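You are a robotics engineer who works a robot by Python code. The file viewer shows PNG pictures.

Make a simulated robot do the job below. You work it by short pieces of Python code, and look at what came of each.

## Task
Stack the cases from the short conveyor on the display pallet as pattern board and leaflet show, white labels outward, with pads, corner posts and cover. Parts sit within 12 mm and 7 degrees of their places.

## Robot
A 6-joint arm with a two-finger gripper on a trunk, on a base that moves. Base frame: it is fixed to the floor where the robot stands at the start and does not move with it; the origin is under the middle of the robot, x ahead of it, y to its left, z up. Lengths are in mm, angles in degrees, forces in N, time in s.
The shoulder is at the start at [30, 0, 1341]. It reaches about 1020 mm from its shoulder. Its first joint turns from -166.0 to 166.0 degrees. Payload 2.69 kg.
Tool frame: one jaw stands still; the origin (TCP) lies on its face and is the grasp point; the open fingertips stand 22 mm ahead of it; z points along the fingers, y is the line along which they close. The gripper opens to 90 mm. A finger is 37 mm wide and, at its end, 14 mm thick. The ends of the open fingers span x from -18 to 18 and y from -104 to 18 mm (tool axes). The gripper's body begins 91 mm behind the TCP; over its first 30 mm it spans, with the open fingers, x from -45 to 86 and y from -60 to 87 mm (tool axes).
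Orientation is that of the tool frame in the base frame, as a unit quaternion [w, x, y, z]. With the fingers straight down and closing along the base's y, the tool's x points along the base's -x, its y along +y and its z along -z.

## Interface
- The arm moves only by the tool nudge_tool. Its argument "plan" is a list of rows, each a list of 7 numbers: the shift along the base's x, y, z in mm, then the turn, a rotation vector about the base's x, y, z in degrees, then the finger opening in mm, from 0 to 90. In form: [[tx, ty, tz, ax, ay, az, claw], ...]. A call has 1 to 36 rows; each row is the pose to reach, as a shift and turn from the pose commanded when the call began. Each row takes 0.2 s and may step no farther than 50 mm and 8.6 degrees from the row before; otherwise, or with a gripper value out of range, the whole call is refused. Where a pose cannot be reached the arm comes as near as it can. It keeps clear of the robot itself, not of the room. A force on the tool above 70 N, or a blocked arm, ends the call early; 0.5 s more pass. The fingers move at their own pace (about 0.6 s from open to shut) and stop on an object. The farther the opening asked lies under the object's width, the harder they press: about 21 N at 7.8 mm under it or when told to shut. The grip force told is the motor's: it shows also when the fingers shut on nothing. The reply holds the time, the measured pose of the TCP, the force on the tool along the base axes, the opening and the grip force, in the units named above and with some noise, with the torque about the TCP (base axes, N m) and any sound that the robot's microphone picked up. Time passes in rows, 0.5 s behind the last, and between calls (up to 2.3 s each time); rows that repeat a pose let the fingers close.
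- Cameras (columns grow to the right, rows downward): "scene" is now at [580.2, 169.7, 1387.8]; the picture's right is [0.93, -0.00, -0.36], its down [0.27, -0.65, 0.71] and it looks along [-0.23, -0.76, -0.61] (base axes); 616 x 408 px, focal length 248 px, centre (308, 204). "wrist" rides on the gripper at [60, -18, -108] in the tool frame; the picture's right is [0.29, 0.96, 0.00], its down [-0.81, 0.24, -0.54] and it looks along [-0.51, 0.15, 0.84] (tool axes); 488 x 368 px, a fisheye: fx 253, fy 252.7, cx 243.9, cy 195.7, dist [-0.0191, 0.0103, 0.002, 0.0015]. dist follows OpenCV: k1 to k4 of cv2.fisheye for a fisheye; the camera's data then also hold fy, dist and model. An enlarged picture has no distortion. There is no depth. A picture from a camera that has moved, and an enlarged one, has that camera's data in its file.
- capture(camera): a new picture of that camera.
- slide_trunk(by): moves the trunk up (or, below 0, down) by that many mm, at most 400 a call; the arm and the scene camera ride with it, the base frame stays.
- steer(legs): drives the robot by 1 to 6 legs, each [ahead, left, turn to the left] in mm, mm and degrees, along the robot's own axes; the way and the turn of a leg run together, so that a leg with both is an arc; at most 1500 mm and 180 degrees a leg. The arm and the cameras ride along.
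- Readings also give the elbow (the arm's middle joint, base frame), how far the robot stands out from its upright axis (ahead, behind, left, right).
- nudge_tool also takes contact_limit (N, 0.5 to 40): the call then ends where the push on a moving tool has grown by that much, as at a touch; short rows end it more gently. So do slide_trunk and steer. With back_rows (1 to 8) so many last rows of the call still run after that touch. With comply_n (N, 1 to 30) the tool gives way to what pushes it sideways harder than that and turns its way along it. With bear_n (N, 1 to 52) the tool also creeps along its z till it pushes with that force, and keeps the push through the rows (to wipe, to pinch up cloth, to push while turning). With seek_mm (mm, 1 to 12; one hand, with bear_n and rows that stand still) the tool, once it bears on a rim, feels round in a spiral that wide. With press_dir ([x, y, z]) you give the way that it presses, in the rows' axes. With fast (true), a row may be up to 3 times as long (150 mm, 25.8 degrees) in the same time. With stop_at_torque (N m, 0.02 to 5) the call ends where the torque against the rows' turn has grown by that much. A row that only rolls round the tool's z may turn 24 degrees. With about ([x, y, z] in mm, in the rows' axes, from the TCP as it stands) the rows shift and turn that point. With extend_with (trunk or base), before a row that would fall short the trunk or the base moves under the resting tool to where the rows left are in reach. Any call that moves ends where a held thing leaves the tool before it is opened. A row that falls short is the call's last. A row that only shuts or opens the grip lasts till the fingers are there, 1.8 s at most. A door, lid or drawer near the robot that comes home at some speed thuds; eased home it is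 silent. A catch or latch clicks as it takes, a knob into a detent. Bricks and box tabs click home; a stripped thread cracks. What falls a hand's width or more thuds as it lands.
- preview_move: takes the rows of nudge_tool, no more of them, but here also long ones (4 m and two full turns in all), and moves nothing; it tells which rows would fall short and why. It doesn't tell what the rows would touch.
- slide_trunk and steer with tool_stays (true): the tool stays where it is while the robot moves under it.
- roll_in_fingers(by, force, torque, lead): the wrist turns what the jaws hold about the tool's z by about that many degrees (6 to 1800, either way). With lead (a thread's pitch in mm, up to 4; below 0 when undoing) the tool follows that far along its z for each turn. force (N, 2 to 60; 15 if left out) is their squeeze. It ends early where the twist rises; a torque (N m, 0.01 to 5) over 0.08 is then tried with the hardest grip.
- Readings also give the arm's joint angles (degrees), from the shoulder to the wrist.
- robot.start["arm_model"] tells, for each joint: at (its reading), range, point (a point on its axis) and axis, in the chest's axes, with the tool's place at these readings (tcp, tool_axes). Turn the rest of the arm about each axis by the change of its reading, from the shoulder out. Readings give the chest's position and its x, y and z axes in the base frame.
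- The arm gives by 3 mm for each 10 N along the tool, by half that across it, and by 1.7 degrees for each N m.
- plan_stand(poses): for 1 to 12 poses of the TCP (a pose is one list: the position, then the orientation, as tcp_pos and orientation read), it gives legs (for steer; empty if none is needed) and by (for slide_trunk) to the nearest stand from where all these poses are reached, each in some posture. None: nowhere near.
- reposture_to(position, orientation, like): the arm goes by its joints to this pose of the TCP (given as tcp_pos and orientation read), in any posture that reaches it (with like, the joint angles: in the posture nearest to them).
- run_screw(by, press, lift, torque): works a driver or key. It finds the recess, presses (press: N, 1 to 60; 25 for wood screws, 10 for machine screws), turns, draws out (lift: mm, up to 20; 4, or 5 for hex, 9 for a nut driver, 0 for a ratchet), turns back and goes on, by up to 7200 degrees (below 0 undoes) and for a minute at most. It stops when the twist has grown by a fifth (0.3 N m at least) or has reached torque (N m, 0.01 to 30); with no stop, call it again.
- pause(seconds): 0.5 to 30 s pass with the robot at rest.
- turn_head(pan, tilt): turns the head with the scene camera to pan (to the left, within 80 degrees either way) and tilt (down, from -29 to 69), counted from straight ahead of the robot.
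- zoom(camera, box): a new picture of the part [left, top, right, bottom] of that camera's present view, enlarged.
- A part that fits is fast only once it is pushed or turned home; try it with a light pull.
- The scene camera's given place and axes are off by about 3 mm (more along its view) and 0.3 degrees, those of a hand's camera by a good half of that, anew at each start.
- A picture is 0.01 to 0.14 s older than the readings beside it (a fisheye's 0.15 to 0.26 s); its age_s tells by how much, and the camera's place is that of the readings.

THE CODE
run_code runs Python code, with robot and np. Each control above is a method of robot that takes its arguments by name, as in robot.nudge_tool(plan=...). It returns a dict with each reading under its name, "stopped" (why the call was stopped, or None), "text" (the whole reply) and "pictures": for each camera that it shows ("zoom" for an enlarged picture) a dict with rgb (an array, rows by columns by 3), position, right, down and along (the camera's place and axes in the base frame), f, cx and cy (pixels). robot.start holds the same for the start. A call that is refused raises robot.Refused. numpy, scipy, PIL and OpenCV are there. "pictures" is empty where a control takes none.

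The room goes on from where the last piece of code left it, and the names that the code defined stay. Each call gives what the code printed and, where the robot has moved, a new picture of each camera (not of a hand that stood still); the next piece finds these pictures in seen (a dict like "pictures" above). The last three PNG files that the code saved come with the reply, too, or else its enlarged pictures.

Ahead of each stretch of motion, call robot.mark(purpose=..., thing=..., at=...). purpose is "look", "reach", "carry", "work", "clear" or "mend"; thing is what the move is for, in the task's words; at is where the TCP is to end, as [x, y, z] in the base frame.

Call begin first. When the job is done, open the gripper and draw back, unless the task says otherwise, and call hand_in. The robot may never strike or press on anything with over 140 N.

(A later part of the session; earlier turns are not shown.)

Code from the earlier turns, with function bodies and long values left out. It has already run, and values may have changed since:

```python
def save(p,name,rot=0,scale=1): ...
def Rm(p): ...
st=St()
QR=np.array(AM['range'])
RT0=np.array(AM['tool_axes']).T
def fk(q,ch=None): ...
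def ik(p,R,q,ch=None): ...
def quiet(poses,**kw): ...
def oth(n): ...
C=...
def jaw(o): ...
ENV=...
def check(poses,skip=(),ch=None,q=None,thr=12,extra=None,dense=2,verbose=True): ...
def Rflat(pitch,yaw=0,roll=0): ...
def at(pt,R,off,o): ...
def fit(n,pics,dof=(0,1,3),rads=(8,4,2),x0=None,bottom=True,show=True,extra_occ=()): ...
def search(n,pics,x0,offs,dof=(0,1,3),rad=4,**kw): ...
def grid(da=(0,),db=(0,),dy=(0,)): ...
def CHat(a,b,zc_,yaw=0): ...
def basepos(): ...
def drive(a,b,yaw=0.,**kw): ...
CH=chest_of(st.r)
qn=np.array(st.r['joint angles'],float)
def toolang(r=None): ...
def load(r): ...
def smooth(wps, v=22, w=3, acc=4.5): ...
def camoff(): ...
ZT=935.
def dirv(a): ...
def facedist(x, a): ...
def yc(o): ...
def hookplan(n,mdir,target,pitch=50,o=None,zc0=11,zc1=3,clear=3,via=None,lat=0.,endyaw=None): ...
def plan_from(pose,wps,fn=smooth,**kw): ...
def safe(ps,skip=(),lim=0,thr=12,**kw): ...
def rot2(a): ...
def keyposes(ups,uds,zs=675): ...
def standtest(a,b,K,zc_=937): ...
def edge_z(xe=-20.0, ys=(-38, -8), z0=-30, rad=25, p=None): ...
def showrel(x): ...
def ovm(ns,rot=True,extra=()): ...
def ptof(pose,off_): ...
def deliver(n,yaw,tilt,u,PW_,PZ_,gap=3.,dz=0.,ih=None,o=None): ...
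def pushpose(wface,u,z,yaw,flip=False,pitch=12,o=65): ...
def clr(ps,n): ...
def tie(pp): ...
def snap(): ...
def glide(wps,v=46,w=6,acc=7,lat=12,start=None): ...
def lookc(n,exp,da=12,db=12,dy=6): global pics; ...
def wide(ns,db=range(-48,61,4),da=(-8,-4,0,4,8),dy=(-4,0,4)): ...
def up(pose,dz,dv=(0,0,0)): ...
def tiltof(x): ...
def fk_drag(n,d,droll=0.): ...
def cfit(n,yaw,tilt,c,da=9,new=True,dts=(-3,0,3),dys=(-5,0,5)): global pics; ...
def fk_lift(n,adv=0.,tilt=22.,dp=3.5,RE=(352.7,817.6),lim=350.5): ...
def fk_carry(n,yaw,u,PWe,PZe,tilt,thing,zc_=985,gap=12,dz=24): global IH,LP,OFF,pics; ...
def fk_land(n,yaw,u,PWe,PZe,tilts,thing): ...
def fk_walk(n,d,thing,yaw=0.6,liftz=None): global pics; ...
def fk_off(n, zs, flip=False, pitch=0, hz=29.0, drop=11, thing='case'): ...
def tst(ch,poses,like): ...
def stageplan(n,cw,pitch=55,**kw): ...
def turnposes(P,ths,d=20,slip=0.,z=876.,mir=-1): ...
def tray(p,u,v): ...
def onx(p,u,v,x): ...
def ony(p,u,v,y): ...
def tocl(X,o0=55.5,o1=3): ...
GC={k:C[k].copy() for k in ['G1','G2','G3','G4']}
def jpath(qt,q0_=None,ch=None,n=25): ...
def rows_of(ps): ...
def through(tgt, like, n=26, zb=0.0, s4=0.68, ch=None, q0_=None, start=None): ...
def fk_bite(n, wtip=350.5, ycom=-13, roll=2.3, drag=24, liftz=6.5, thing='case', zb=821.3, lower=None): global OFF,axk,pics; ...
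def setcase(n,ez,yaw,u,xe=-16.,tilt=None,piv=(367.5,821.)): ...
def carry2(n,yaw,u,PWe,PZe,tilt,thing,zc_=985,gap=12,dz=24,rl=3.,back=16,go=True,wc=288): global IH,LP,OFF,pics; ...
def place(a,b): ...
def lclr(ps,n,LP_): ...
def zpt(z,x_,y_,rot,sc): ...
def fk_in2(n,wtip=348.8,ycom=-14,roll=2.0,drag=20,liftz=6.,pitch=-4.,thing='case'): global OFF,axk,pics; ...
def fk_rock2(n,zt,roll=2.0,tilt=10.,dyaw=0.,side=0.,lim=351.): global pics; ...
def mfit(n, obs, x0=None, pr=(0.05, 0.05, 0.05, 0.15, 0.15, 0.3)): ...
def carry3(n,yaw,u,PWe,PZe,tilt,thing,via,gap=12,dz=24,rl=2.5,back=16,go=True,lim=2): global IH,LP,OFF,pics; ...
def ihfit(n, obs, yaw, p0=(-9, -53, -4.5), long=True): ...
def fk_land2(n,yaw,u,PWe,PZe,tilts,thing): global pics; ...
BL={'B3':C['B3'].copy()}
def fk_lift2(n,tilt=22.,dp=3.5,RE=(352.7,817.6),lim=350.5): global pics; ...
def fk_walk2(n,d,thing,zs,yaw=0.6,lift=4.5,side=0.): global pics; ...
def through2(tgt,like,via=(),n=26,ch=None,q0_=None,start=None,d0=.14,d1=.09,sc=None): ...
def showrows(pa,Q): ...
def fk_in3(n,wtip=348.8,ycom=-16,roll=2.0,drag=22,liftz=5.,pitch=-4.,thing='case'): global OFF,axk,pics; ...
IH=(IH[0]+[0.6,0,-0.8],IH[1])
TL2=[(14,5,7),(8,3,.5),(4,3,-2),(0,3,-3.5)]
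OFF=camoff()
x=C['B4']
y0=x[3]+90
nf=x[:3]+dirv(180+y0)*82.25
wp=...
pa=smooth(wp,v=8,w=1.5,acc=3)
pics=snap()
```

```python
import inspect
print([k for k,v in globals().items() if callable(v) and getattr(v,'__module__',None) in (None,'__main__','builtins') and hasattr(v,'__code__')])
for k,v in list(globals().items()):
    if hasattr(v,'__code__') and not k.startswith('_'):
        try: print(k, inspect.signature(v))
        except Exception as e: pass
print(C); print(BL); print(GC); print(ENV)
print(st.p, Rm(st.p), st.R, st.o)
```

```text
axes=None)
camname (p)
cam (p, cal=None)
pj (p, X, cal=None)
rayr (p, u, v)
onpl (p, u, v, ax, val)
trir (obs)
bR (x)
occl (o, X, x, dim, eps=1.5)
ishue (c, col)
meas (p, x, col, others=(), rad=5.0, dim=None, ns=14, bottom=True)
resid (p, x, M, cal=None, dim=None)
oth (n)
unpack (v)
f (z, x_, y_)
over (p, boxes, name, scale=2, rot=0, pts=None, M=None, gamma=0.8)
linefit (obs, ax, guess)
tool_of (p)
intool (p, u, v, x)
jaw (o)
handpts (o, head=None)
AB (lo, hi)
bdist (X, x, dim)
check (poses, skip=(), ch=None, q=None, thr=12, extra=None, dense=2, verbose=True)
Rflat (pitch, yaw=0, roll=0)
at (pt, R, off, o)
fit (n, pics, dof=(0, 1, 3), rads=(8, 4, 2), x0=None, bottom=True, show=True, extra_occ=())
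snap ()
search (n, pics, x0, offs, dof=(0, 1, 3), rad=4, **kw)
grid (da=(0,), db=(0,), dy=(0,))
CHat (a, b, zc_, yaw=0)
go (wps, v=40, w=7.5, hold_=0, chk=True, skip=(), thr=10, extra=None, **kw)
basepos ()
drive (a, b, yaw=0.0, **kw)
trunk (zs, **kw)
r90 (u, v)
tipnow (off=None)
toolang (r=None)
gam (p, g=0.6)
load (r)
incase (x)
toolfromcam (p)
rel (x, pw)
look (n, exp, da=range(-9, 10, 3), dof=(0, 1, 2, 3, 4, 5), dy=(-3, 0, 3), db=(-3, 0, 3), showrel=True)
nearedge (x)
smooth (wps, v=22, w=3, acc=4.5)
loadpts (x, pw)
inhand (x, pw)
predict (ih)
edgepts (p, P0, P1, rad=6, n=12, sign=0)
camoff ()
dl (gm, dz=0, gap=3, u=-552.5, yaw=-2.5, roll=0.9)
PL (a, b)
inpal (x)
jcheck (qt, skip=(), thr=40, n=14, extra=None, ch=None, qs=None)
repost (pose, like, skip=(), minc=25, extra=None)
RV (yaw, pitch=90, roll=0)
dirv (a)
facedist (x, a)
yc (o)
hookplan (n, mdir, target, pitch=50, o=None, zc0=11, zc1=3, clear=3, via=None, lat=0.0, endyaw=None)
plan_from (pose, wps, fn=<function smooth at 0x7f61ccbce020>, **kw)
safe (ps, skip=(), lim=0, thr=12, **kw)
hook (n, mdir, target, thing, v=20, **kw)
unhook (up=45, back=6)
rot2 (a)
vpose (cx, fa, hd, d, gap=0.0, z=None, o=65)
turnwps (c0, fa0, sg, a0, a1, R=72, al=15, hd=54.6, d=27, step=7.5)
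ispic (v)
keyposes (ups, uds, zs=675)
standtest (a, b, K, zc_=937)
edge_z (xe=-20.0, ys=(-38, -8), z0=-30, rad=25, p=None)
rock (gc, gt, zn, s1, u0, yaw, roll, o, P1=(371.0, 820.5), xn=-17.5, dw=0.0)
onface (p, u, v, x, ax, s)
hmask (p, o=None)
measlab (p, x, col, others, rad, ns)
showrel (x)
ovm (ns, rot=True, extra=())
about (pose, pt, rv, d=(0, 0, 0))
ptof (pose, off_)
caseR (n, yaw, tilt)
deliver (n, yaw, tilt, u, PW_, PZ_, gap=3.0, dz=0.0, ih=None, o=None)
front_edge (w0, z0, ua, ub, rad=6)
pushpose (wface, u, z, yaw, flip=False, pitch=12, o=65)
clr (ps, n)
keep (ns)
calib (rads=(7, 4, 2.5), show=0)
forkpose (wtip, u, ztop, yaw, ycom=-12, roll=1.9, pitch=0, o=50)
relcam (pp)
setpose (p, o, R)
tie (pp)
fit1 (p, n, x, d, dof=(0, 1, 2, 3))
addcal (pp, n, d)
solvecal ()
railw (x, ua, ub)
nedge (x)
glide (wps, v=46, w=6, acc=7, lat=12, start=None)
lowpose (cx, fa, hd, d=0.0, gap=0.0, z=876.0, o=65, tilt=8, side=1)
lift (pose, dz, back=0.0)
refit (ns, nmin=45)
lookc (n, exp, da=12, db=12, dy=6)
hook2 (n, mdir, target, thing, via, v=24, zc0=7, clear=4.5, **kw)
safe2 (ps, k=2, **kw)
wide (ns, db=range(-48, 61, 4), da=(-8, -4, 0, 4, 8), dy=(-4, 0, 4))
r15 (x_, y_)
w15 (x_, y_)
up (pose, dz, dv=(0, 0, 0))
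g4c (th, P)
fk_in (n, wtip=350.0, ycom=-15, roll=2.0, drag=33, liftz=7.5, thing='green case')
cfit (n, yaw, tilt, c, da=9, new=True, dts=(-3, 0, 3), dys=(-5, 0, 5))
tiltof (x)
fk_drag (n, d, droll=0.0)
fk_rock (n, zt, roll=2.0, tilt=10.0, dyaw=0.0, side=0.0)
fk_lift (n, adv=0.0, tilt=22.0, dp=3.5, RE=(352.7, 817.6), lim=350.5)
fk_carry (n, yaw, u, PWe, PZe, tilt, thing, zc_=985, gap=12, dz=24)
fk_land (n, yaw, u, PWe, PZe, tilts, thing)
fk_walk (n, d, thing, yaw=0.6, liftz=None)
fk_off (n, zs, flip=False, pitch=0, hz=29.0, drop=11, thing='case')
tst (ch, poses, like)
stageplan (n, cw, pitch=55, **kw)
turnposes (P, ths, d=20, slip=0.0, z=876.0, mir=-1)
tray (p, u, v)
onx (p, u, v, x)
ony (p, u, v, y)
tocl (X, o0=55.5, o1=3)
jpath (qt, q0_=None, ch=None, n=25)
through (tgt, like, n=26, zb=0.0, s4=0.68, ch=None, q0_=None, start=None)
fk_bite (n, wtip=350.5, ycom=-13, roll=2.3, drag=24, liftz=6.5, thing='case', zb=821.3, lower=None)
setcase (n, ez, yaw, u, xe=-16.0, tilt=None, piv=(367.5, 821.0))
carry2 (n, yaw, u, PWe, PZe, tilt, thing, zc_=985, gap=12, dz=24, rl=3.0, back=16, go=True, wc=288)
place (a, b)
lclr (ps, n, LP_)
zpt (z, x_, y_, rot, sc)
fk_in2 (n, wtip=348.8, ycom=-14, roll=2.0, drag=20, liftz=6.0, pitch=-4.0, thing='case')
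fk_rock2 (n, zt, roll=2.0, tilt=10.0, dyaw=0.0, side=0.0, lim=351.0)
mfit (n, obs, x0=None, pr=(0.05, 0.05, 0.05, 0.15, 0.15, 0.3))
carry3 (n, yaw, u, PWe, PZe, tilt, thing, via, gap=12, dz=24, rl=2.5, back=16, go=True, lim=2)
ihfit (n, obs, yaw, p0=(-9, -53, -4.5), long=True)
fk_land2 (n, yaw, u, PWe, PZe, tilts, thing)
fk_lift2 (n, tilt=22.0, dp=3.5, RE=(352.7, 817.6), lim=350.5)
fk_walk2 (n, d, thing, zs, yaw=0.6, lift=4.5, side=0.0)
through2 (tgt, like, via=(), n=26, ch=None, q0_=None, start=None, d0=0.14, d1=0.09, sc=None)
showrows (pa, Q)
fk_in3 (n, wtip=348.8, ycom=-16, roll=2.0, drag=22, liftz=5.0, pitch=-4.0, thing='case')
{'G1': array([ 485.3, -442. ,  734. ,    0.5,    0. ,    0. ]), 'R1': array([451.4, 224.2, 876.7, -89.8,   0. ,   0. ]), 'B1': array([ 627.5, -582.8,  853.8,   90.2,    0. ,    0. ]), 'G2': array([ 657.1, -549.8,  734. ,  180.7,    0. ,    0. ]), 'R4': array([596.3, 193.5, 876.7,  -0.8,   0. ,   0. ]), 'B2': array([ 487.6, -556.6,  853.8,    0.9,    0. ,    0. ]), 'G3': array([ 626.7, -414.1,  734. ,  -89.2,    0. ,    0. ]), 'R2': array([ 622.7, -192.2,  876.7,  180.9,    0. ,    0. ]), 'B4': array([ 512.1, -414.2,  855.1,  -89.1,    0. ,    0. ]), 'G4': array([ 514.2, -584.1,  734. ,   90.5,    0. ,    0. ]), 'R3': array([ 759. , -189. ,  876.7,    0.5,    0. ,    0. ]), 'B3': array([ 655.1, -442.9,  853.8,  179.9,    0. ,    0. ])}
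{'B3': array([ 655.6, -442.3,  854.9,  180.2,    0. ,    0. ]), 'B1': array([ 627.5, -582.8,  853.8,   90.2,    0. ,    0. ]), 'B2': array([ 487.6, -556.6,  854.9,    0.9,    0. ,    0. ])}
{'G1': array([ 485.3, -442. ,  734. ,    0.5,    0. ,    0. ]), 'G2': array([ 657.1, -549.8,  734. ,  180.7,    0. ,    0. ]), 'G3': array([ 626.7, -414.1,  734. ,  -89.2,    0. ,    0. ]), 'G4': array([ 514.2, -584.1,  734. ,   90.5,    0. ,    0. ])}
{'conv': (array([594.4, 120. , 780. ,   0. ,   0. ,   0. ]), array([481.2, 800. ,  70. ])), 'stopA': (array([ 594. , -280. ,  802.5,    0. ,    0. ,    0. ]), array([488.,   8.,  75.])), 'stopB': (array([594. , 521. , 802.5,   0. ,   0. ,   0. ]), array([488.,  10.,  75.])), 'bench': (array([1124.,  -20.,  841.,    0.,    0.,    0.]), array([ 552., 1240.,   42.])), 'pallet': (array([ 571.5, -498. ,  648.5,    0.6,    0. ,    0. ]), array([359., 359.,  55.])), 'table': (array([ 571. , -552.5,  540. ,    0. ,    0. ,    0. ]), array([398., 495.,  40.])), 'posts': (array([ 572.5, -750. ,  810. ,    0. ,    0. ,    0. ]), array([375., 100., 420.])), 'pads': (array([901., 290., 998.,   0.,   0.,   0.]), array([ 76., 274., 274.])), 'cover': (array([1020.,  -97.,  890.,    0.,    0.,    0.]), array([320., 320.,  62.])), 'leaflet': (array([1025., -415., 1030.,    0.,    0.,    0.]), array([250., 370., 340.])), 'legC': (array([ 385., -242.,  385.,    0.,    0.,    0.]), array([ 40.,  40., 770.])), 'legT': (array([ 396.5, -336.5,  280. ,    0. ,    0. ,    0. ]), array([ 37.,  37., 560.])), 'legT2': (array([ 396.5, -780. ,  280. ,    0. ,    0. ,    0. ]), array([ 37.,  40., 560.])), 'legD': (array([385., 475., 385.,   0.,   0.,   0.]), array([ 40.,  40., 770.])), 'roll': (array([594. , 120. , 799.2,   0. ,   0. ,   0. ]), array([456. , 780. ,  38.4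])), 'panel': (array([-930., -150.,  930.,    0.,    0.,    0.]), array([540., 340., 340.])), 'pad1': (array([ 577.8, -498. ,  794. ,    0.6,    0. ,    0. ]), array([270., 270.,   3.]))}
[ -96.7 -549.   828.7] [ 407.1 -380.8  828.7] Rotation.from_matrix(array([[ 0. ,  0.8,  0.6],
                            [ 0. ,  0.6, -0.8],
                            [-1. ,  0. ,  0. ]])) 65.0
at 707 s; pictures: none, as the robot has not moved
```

```python
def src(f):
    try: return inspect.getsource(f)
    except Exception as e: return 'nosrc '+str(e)
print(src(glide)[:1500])
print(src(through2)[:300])
```

```text
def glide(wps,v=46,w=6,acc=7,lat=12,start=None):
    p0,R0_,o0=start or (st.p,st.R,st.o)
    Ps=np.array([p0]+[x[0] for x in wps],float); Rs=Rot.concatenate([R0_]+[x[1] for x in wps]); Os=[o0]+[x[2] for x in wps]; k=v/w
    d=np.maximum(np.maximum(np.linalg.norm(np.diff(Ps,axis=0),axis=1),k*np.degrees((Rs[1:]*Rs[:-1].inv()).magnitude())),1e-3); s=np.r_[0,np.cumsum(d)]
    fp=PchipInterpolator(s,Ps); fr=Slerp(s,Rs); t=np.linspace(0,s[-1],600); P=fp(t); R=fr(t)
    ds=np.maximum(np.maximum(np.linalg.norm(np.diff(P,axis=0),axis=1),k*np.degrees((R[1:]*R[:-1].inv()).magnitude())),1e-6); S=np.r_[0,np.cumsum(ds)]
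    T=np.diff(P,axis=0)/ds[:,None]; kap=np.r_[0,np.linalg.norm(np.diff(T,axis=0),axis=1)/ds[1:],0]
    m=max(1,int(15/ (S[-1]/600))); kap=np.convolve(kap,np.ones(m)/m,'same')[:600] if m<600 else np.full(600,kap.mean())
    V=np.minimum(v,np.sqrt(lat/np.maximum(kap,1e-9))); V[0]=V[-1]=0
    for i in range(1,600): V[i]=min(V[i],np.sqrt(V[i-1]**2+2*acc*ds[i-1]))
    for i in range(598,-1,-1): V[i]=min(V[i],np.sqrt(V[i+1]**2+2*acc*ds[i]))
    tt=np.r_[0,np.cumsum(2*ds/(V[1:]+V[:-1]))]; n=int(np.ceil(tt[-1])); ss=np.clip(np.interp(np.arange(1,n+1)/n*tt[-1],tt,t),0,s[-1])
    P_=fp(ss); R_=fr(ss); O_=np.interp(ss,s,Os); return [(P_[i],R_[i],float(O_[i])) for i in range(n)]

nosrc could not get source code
at 707 s; pictures: none, as the robot has not moved
```

```python
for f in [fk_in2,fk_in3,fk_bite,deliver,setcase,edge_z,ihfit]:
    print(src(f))
pics=snap()
from PIL import Image
Image.fromarray(pics[0]['rgb']).resize((1232,816)).save('s.png'); Image.fromarray(pics[1]['rgb']).resize((976,736)).save('w.png')
import os; print(os.getcwd())
```

```text
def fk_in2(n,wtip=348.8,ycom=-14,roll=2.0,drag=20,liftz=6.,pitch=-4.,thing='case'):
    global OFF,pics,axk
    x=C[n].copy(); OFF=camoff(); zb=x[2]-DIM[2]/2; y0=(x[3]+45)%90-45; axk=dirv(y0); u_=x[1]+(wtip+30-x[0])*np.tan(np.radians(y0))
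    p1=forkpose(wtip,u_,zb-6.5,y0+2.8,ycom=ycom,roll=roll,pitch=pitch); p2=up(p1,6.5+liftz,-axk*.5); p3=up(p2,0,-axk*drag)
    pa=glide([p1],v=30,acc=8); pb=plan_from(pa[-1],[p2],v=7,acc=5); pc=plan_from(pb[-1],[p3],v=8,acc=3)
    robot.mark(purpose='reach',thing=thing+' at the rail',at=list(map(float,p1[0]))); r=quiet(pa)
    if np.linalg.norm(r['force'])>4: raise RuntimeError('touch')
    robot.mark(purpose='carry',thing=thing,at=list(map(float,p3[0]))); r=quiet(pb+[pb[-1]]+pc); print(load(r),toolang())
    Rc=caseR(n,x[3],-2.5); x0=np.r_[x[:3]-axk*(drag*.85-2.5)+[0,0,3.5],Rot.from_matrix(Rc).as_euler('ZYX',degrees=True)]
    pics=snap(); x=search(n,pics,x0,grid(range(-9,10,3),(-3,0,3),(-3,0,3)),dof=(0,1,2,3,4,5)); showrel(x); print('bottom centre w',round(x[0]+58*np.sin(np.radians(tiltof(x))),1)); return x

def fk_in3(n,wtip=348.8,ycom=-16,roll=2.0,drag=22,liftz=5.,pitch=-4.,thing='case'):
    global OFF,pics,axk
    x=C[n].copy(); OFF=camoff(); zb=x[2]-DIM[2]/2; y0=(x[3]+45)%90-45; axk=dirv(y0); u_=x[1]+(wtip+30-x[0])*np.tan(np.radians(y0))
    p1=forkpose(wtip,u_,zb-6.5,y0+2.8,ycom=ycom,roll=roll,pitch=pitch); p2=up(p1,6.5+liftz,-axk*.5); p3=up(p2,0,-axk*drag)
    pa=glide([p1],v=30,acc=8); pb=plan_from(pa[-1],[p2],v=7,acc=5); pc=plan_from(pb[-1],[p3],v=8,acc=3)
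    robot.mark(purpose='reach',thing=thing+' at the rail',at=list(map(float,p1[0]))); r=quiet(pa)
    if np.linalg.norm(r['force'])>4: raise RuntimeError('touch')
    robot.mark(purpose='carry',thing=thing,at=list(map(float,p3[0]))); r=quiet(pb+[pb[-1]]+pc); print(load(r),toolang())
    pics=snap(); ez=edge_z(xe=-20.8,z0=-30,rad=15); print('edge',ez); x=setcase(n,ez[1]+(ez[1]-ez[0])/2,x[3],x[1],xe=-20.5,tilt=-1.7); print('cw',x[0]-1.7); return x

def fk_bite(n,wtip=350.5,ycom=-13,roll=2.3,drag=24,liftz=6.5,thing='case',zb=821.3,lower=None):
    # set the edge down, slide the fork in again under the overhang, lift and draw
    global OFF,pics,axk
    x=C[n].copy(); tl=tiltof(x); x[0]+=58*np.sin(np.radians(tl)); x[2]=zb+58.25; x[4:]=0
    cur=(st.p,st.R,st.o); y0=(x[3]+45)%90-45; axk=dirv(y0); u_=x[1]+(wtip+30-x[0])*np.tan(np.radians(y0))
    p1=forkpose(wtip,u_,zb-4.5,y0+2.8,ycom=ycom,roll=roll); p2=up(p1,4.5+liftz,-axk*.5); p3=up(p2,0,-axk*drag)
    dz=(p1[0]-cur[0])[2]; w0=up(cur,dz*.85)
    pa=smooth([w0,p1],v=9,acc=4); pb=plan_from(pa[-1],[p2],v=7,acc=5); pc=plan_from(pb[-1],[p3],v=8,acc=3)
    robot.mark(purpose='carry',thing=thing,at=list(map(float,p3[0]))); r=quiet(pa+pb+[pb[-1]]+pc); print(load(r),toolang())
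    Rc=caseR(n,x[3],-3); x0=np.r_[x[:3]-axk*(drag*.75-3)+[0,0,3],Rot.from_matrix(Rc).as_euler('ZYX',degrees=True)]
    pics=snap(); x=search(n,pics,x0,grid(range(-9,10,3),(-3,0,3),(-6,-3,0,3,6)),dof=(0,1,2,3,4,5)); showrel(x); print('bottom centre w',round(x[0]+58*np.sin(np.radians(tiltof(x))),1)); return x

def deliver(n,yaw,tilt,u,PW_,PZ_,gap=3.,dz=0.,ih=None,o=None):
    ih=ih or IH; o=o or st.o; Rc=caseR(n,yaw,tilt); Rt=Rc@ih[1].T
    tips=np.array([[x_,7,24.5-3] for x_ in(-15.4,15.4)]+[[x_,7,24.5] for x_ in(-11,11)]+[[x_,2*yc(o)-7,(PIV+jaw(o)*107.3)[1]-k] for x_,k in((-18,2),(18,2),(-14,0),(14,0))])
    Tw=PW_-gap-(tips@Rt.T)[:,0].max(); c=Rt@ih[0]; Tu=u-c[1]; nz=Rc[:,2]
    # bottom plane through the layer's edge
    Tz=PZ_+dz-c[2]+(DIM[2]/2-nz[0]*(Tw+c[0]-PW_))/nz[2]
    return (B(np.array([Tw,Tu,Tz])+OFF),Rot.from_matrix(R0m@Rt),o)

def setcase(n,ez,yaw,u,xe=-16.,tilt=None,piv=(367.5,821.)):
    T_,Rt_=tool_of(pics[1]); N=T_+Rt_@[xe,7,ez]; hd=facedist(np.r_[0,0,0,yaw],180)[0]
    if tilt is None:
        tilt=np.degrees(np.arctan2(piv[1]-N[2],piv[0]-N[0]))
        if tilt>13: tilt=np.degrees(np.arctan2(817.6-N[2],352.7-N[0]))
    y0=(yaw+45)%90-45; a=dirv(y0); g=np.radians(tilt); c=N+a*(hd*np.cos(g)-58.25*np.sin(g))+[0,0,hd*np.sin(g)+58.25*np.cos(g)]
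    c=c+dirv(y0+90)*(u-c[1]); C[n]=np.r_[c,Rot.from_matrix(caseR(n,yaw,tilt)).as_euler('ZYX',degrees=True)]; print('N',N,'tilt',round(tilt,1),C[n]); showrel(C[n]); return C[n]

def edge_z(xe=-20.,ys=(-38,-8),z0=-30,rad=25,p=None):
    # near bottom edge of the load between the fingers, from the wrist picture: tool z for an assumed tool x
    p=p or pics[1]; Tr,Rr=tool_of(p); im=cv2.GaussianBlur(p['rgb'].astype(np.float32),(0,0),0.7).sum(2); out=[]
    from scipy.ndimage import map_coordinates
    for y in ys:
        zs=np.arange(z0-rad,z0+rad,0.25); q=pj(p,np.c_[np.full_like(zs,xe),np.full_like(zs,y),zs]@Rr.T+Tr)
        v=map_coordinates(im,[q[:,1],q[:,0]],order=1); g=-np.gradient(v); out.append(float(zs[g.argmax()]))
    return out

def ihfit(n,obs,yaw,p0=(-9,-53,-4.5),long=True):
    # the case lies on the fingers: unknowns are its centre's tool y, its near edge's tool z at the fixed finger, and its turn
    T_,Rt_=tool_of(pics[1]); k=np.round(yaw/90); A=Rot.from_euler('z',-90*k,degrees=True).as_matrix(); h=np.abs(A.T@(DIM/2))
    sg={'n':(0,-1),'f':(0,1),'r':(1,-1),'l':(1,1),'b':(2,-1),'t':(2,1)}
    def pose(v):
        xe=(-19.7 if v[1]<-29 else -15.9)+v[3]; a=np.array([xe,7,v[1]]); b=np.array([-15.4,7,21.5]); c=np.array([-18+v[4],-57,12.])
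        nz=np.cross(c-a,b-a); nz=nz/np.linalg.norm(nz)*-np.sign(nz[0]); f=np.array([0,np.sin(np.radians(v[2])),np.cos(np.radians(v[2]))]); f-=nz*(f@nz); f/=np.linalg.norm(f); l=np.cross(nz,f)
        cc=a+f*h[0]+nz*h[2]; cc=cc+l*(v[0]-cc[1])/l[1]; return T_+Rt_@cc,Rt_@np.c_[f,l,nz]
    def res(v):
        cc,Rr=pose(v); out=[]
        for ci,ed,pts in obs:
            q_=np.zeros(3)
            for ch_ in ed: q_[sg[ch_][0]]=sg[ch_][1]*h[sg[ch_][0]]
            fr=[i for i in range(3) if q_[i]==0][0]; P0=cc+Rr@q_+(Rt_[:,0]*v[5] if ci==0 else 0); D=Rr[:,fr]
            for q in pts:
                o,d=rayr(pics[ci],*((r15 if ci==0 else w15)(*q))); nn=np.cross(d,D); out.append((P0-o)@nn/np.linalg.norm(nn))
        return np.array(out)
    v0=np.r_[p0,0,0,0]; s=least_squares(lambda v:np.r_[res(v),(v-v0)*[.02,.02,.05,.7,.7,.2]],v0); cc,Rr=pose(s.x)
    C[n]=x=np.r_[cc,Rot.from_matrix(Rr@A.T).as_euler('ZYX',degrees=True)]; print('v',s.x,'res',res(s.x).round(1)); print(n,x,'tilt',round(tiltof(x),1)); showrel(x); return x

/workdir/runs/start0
at 707 s; pictures: s.png, w.png
```

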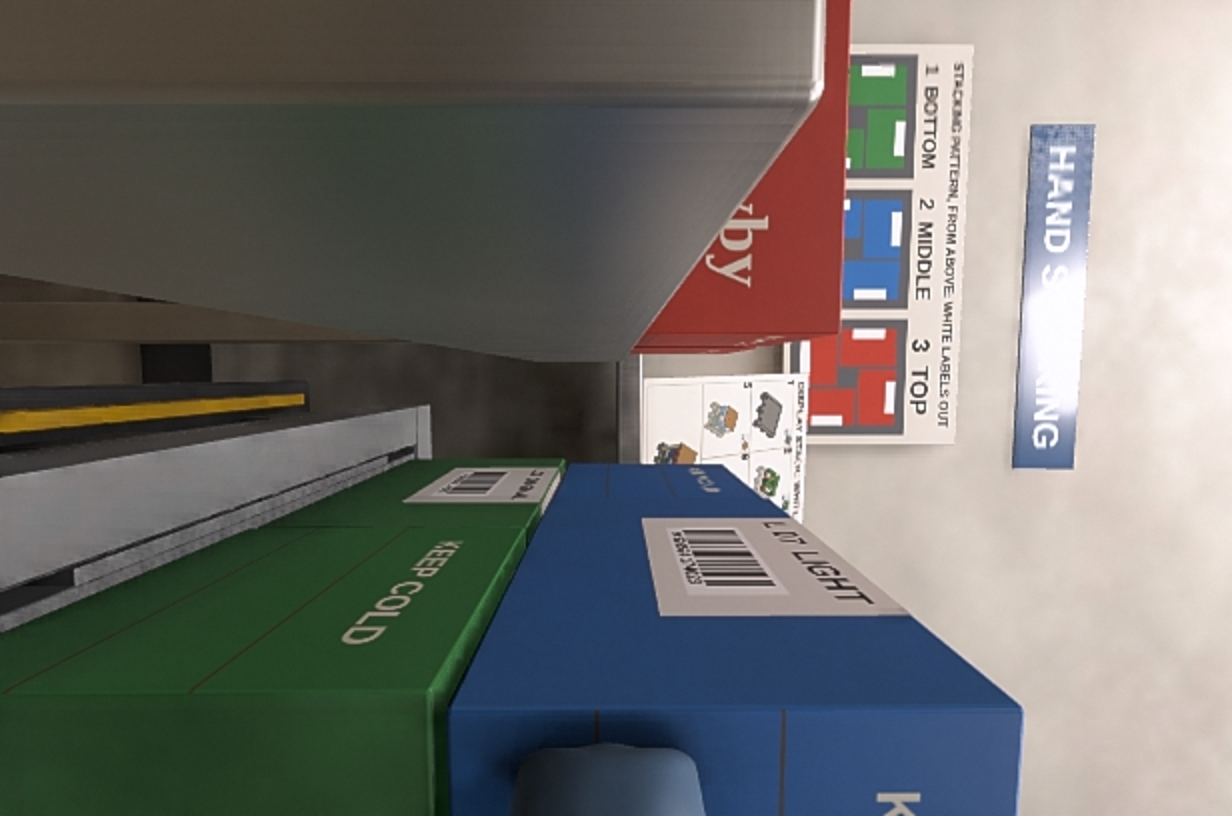

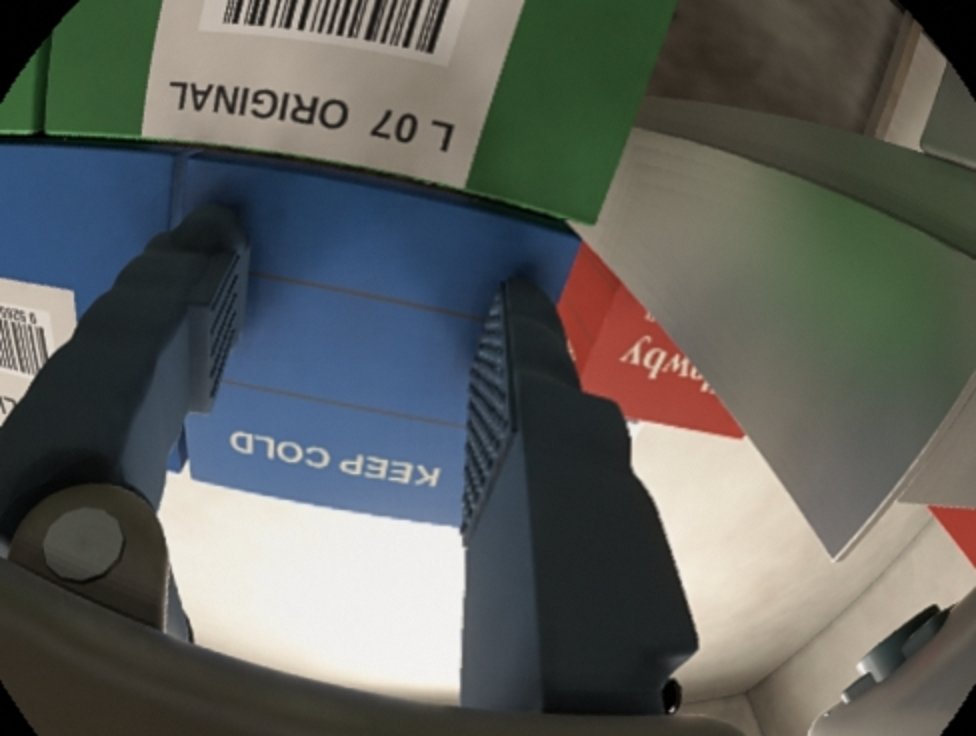

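```python
BL['B4']=C['B4'].copy(); C['B4'][2]=853.8
print(QR); print(qn); print(basepos(), st.r['chest position'])
print(robot.start['arm_model'])
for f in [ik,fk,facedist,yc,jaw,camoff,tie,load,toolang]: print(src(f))
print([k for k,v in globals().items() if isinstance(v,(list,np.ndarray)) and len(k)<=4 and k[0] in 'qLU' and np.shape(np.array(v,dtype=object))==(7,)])
```

```text
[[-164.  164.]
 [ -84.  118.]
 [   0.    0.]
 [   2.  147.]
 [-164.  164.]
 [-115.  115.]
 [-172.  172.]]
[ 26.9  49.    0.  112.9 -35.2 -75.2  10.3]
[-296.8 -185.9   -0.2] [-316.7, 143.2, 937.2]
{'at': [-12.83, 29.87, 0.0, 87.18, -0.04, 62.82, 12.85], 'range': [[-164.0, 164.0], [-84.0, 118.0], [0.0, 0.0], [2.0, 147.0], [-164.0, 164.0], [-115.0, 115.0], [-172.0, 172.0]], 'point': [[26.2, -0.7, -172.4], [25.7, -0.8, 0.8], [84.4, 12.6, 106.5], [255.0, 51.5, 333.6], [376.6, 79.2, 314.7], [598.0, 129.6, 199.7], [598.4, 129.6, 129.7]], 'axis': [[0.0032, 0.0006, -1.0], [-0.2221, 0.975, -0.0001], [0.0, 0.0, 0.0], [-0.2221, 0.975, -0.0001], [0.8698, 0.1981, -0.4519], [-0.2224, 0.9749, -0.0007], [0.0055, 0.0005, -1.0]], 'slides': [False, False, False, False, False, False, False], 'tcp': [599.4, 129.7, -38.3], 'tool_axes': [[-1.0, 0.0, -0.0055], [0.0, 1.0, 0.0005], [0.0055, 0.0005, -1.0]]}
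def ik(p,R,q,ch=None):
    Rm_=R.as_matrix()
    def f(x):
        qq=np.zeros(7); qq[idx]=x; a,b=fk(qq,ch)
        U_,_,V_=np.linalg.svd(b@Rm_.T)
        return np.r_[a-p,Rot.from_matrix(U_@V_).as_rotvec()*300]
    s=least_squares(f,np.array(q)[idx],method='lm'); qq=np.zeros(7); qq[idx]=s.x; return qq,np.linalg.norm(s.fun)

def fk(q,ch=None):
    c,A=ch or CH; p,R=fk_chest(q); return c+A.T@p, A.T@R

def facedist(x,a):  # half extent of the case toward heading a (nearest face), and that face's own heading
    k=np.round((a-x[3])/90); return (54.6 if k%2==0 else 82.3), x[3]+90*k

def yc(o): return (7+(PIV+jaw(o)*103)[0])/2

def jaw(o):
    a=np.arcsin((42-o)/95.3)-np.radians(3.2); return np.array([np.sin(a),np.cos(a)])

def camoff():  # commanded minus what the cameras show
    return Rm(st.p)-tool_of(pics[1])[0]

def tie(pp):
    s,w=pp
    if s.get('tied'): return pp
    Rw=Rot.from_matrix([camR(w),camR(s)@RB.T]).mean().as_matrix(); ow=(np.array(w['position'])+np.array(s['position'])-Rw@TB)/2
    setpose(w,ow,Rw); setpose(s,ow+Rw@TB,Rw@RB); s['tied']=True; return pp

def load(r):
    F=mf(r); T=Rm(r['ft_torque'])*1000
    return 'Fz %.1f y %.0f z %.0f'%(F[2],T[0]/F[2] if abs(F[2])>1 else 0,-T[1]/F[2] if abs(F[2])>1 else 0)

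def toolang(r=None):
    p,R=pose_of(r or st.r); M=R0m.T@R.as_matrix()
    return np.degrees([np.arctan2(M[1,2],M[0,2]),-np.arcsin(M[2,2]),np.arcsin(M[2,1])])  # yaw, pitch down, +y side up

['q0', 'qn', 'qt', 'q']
at 707 s; pictures: none, as the robot has not moved
```

```python
print({k:v for k,v in st.r.items() if k not in('pictures','text')})
print(st.r['text'][:1500])
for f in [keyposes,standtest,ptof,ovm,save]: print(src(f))
print(ZT, RT0 if np.size(RT0)<20 else '')
```

```text
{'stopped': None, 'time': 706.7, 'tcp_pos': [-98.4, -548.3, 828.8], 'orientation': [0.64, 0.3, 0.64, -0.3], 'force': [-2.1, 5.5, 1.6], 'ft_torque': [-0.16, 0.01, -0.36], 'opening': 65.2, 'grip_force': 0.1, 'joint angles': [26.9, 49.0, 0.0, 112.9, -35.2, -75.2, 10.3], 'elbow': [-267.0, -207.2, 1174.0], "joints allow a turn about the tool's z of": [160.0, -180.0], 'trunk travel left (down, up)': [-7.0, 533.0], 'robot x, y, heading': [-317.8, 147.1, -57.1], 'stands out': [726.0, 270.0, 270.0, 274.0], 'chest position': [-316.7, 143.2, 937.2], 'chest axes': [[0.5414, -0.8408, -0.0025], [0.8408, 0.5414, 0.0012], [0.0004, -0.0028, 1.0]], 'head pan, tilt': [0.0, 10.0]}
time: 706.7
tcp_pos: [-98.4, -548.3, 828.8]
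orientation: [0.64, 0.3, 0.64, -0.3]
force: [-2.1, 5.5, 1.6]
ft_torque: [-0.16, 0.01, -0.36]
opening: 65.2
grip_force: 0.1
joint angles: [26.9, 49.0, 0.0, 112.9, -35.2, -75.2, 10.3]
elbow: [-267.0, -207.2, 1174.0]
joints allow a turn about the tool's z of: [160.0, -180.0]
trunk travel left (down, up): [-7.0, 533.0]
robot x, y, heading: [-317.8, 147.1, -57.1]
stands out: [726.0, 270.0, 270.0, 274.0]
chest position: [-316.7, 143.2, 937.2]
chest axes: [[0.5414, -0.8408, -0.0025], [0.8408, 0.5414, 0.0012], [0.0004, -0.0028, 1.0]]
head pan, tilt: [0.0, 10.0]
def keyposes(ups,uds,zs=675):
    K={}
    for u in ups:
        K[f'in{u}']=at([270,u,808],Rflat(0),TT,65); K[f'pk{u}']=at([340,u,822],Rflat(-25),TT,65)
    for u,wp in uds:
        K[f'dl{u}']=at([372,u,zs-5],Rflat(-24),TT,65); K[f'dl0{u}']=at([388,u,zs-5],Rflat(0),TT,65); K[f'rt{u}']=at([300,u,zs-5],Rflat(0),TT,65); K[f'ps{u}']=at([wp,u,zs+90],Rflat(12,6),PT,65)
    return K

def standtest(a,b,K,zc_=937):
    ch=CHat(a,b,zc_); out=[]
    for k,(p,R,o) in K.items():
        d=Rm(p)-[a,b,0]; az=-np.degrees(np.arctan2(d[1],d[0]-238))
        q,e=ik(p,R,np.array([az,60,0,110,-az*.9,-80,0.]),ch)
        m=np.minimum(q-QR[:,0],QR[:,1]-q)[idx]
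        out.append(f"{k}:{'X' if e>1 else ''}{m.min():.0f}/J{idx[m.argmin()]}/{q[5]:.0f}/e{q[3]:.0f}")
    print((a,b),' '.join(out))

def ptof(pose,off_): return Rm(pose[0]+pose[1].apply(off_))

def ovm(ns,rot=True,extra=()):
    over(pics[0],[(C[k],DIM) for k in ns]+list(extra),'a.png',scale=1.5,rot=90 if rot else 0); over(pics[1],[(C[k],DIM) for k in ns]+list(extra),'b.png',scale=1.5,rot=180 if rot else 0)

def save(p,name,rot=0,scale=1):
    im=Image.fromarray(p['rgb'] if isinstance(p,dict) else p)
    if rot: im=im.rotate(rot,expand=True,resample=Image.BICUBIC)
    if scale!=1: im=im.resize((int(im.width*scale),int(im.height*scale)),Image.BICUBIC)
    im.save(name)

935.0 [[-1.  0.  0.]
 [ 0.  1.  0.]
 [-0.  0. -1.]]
at 707 s; pictures: none, as the robot has not moved
```

```python
OFF=np.array([1.1,1.6,-0.8])
def hookturn(P,ths,d=13,slip=12,pitch=50,zc=4,o=65):
    out=[]
    for th in ths:
        Pp=np.array(P)+[slip*th/90,0]; c=Pp+rot2(th)@np.array([54.5,82.25]); e=np.r_[c,ZT]+dirv(th)*54.6+dirv(th+90)*d
        out.append((c,at(e+OFF*[1,1,0],Rflat(pitch,th+1.8),np.array([16.8,yc(o),zc]),o)))
    return out
a2,m2=hookplan('R2',180,[382,-65],pitch=45,zc0=13,zc1=4,clear=1.5)
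a3,m3=hookplan('R3',180,[750,-190],pitch=50,zc0=7,zc1=4,clear=4.5,lat=13)
tp=hookturn((704.5,-272),[0,30,60,90])
sv=C['R3'].copy(); C['R3']=np.r_[tp[-1][0],876.7,90,0,0]; a3b,m3b=stageplan('R3',374); C['R3']=sv
a4,m4=hookplan('R4',180,[511,105],pitch=50,zc0=7,zc1=4,clear=4.5,lat=18)
K={'a2':a2[1],'m2':m2[1],'a3':a3[0],'t30':tp[1][1],'t60':tp[2][1],'t90':tp[3][1],'a3b':a3b[1],'m3b':m3b[1],'a4':a4[1],'m4':m4[1]}
print([np.round(t[0]) for t in tp])
for s in [(-50,-60),(-50,-150),(-20,-150),(-80,-190),(-20,-60),(-20,0)]:
    print(s,tst(CHat(s[0],s[1],937),K,[[0,20,0,100,0,40,0],[10,20,0,100,-40,70,-60]]))
```

```text
[array([ 759., -190.]), array([ 715., -174.]), array([ 669., -184.]), array([ 634., -218.])]
(-50, -60) a2:[11, 25, 98, 36, 17, -45] m2:[-5, -6, 139, -49, 3, 51] a3:[7, 47, 53, 9, 41, -14] t30:[11, 39, 72, 38, 44, -65] t60:[16, 37, 76, 44, 65, -96] t90:[22, 41, 69, 36, 89, -120] a3b:[12, 35, 76, 14, 35, -23] m3b:[21, 2, 126, 34, 23, -51] a4:[-30, 33, 82, -34, 33, 52] m4:[-25, 18, 108, -42, 23, 58]
(-50, -150) a2:[2, 23, 100, 14, 13, -17] m2:[-21, -3, 136, 104, -14, -91] a3:[0, 46, 55, 2, 40, -3] t30:[3, 38, 75, 36, 39, -57] t60:[8, 34, 81, 45, 59, -92] t90:[14, 37, 76, 39, 82, -117] a3b:[4, 34, 80, 6, 32, -10] m3b:[7, -1, 129, 16, 18, -23] a4:[-36, 41, 69, -34, 41, 55] m4:[-34, 23, 99, -43, 30, 65]
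(-20, -150) a2:[2, 20, 105, 18, 11, -21] m2:[-23, -7, 140, 104, -16, -89] a3:[0, 40, 65, 2, 35, -4] t30:[3, 33, 82, 38, 36, -60] t60:[9, 30, 88, 46, 57, -95] t90:[15, 33, 84, 39, 80, -119] a3b:[4, 29, 87, 7, 29, -11] m3b:[7, -5, 133, 18, 18, -24] a4:[-38, 37, 76, -37, 40, 60] m4:[-36, 20, 104, -46, 30, 70]
(-80, -190) a2:[-2, 27, 93, 1, 14, -1] m2:[-25, 3, 130, 107, -17, -90] a3:[-3, 53, 41, -1, 46, 1] t30:[-1, 42, 67, 31, 40, -49] t60:[4, 38, 74, 44, 58, -87] t90:[10, 40, 71, 39, 82, -112] a3b:[0, 38, 72, 2, 35, -3] m3b:[0, 3, 125, 4, 17, -5] a4:[-38, 49, 53, -31, 48, 51] m4:[-36, 29, 89, -40, 34, 63]
(-20, -60) a2:[12, 21, 103, 42, 15, -51] m2:[-5, -10, 143, -49, 3, 52] a3:[8, 41, 63, 10, 37, -16] t30:[11, 35, 80, 41, 42, -68] t60:[17, 33, 83, 45, 64, -99] t90:[23, 37, 76, 36, 87, -123] a3b:[13, 31, 84, 15, 32, -25] m3b:[22, -2, 130, 36, 23, -54] a4:[-31, 30, 88, -37, 32, 57] m4:[-27, 14, 112, -45, 23, 63]
(-20, 0) a2:[18, 23, 100, 48, 20, -61] m2:[8, -10, 143, 69, 7, -76] a3:[13, 43, 60, 15, 39, -23] t30:[16, 37, 76, 41, 46, -72] t60:[22, 36, 78, 43, 68, -101] t90:[27, 41, 69, 34, 92, -125] a3b:[18, 33, 80, 20, 35, -33] m3b:[31, 2, 126, 41, 28, -66] a4:[-26, 26, 94, -36, 27, 52] m4:[-20, 11, 117, -41, 18, 53]
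at 707 s; pictures: none, as the robot has not moved
```

```python
S1=np.array([-90.,-120.]); bp=basepos(); D=np.r_[S1-bp[:2],0]
a2,m2=hookplan('R2',180,[382,-65],pitch=48,zc0=10,zc1=4,clear=3)
hov=up(a2[0],55,[-25,0,0]); print(Rm(hov[0]))
tgt=up(hov,0,-D); print(Rm(tgt[0]))
tgt=(tgt[0],Rflat(56,1.8),65)
print(tst(CH,{'t':tgt},[[10,10,0,110,20,20,-30]])); print(tst(CHat(*S1,937),{'t':(hov[0],tgt[1],65)},[[10,10,0,110,20,20,-30]]))
pa,Q=through2(tgt,np.array([10,10,0,110,20,20,-30.]),via=[(345,-385,835),(320,-380,900),(340,-330,1010)],n=24)
showrows(pa,Q); check(pa,thr=25)
for k in ['B4','B2','stopA','conv']: print(k,clr(pa,k))
```

```text
[ 659.5 -158.3 1040.7]
[ 452.7 -224.2 1040.7]
t:[4, 26, 77, 5, 43, -8]
t:[4, 26, 77, 5, 43, -8]
[ 27  48 114 -35 -74  11] [ 404. -381.  829.] 3 1.0
[ 27  46 116 -35 -72  12] [ 394. -382.  829.] 10 2.9
[ 27  43 119 -34 -68  14] [ 379. -383.  830.] 15 4.7
[ 27  39 123 -31 -63  15] [ 360. -384.  831.] 18 6.0
[ 26  36 126 -27 -57  15] [ 346. -384.  834.] 14 6.0
[ 24  31 128 -22 -51  14] [ 336. -382.  848.] 17 4.8
[ 22  26 129 -17 -45  12] [ 328. -381.  871.] 25 4.0
[ 21  22 130 -11 -39   8] [ 322. -380.  895.] 24 3.4
[ 19  18 129  -7 -33   5] [ 320. -377.  915.] 20 2.8
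[ 18  15 128  -3 -27   1] [ 320. -372.  937.] 23 2.0
[ 16  13 126  -1 -21  -1] [ 322. -363.  959.] 24 1.7
[ 15  11 124   0 -15  -2] [ 327. -354.  979.] 23 1.9
[ 14   9 121   0  -9  -2] [ 332. -343.  996.] 21 2.3
[ 13   9 118   0  -3  -2] [ 338. -332. 1008.] 17 2.7
[ 12   9 115   0   3  -3] [ 346. -322. 1015.] 14 3.2
[ 11  10 111   0   9  -3] [ 355. -311. 1021.] 16 3.2
[ 10  11 107   0  15  -3] [ 367. -299. 1027.] 18 3.3
[  8  13 102   1  20  -4] [ 381. -285. 1031.] 20 3.3
[ 7 16 96  2 26 -5] [ 396. -271. 1035.] 21 3.4
[ 6 19 90  3 32 -6] [ 414. -256. 1038.] 23 3.3
[ 5 22 85  3 37 -7] [ 430. -243. 1040.] 21 2.9
[ 4 24 81  4 40 -8] [ 442. -232. 1041.] 16 2.0
[ 4 26 78  4 42 -8] [ 450. -226. 1041.] 10 1.2
[ 4 26 77  5 43 -8] [ 453. -224. 1041.] 3 0.4
rows 24 ikerr 0.0 jmargin 18 minJ5 3 maxdq 6 qend [ 4. 26.  0. 77.  5. 43. -8.] near {'conv': (22.7, 'head', 0), 'stopA': (21.5, 'head', 0), 'pad1': (18.1, 'mov', 0), 'G1': (17.7, 'mov', 0), 'B2': (17.6, 'mov', 0), 'B4': (-1.8, 'mov', 0)}
B4 [1, 11, 26, 43, 55, 64, 72, 77, 80, 85, 92, 99, 105, 110, 112, 115, 117, 112, 110, 110, 113, 117, 120, 121]
B2 [17, 22, 34, 54, 71, 85, 97, 106, 111, 117, 125, 133, 141, 146, 149, 152, 156, 161, 168, 177, 187, 195, 201, 202]
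stopA [23, 30, 41, 53, 61, 70, 78, 88, 99, 110, 120, 130, 140, 147, 150, 154, 158, 162, 166, 170, 174, 176, 177, 177]
conv [25, 35, 49, 62, 69, 76, 86, 100, 113, 130, 143, 155, 165, 172, 175, 179, 183, 187, 191, 194, 196, 196, 196, 197]
at 707 s; pictures: none, as the robot has not moved
```

```python
robot.mark(purpose='clear',thing='blue case',at=list(map(float,pa[-1][0])))
r=quiet(pa); print(r['joint angles'])
assert not r['stopped'] and r['joint angles'][5]>20
robot.mark(purpose='reach',thing='red case on the conveyor',at=list(map(float,hov[0])))
r=drive(*S1)
pics=snap(); OFF=camoff(); print(OFF)
for n in ['R2','R3']: search(n,pics,C[n],grid((-6,0,6),(-6,0,6),(-3,0,3)),dof=(0,1,3))
ovm(['R1','R2','R3','R4'],rot=False)
```

```text
tcp [ 451.  -225.2 1041.7] cmd [ 452.7 -224.2 1040.7] F [ 0.4 -1.1 -0.1] T [-5. -8. 10.] o 65.2 g 0.0 
[3.9, 25.1, 0.0, 78.2, 4.8, 42.7, -8.6]
base [ -87.9 -115.2   -0.2] tcp [ 659.2 -158.9 1041.8] F [-0.1  0.1  0.2] 
[-0.8  0.2 -0.2]
R2 [ 622.1 -191.1  876.7  180.5    0.     0. ] n [53, 21] med 0.13 inl 1.0
R3 [ 759.6 -190.3  876.7    0.5    0.     0. ] n [70, 41] med 0.2 inl 0.99
at 715 s; pictures: scene, wrist, a.png, b.png
```

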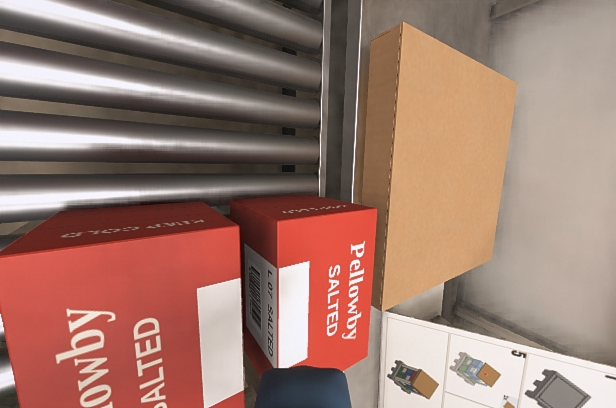

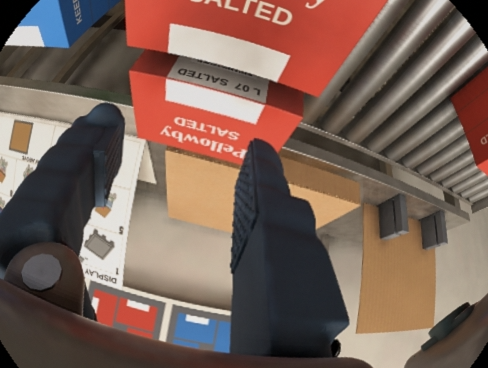

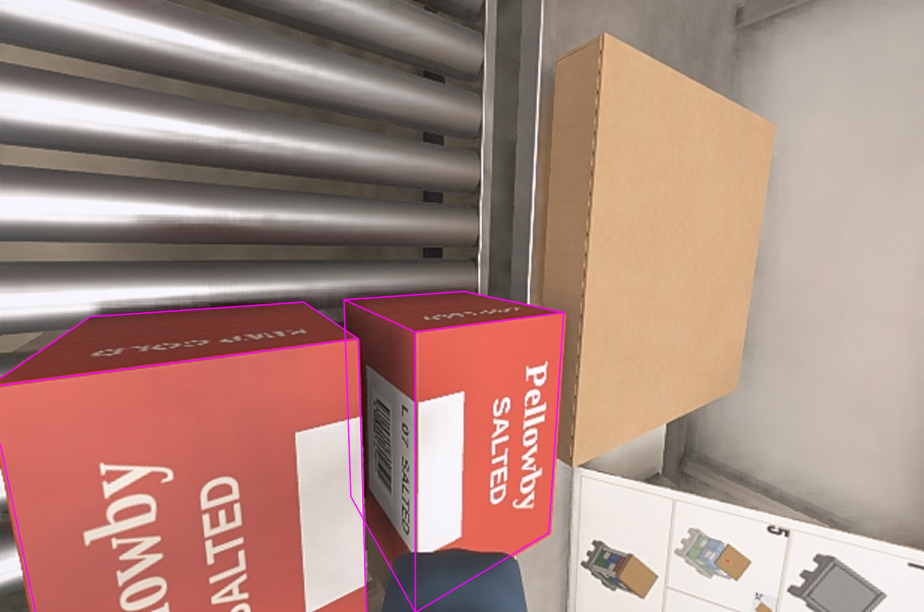

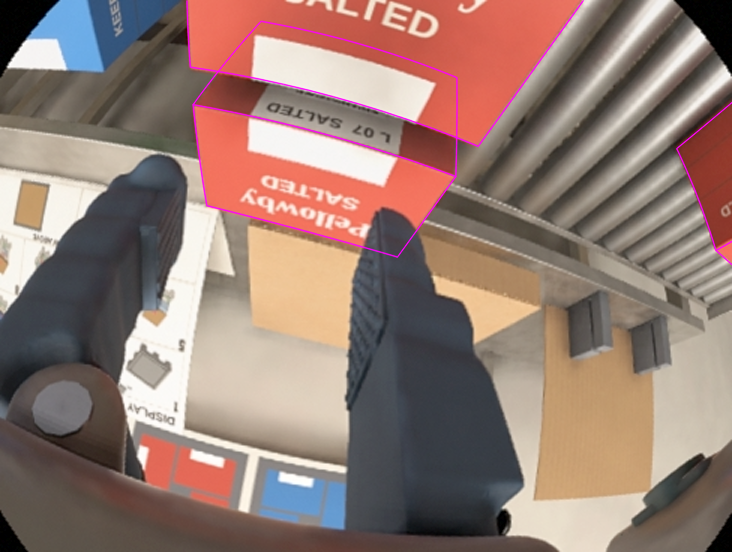

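```python
PB9=pics
zc_=robot.zoom(camera='scene',box=[340,0,540,200])['pictures']['zoom']; ZC9=zc_
def hookvar(n,target,p0=48,p1=58,zc0=10,zc1=4,clear=3,lat=0.,endyaw=0.,o=None):
    a,_=hookplan(n,180,target,pitch=p0,zc0=zc0,zc1=zc1,clear=clear,lat=lat,o=o)
    x=C[n]; hd,fa=facedist(x,360); fa=(fa+180)%360-180; o=a[0][2]
    e0=np.r_[x[:2],ZT]+dirv(fa)*hd+dirv(fa+90)*lat; e1=np.r_[target[:2],ZT]+dirv(endyaw)*hd+dirv(endyaw+90)*lat
    L=np.linalg.norm(e1-e0); u_=(e1-e0)/L; m=[]
    for s in [min(25/L,.4),.65,1.]:
        m.append(at(e0+(e1-e0)*s+u_*(2.5 if s==1 else 0),Rflat(p0+(p1-p0)*s,fa+(endyaw-fa)*s+1.8),np.array([16.8,yc(o),zc1]),o))
    return [up(p,0,OFF*[1,1,0]) for p in a],[up(p,0,OFF*[1,1,0]) for p in m]
a,m=hookvar('R2',[382,-65],lat=-15)
pa=smooth(a,v=22,w=3); pb=plan_from(pa[-1],m,v=20,w=3)
print(len(pa),len(pb)); check(pa+pb,skip=('R2',),thr=10); print(clr(pa,'R2'),clr(pa,'R3'))
```

```text
10 18
rows 28 ikerr 0.0 jmargin 23 minJ5 19 maxdq 5 qend [-11.   3.   0. 124. -13.  22.  20.] near {'R3': (5.5, 'fix', 9)}
[76, 71, 63, 51, 36, 22, 12, 7, 2, 1] [88, 82, 72, 58, 41, 26, 19, 10, 6, 5]
at 715 s; pictures: 926_zoom.png
```

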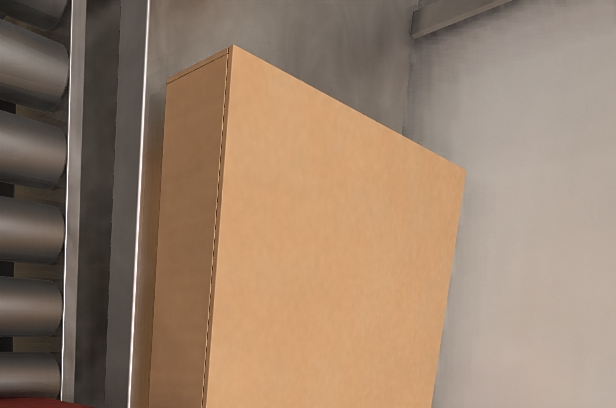

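```python
robot.mark(purpose='reach',thing='red case on the conveyor',at=list(map(float,pa[-1][0]))); r=quiet(pa)
assert not r['stopped'] and np.linalg.norm(r['force'])<6
robot.mark(purpose='work',thing='draw the red case to the front rail',at=list(map(float,pb[-1][0]))); r=quiet(pb)
x=lookc('R2',(384,-67,180),db=20); wide(['R3'],db=range(0,61,4)); ovm(['R1','R2','R3','R4'],rot=False)
```

```text
tcp [ 684.  -174.7  954.8] cmd [ 683.5 -172.5  953.7] F [ 0.1 -0.7 -0.3] T [44. 31. 30.] o 65.2 g 0.1 
tcp [447.2 -44.4 949.4] cmd [444.7 -45.6 947.3] F [ 4.5 -1.5  4.3] T [-175.    7.  170.] o 65.6 g 0.7 
R2 [384.7 -77.8 876.7 180.7   0.    0. ] n [28, 9] med 0.21 inl 0.8
R3 [ 762.5 -181.5  876.7    0.6    0.     0. ] n [77, 55] med 0.35 inl 0.87
at 721 s; pictures: scene, wrist, a.png, b.png
```

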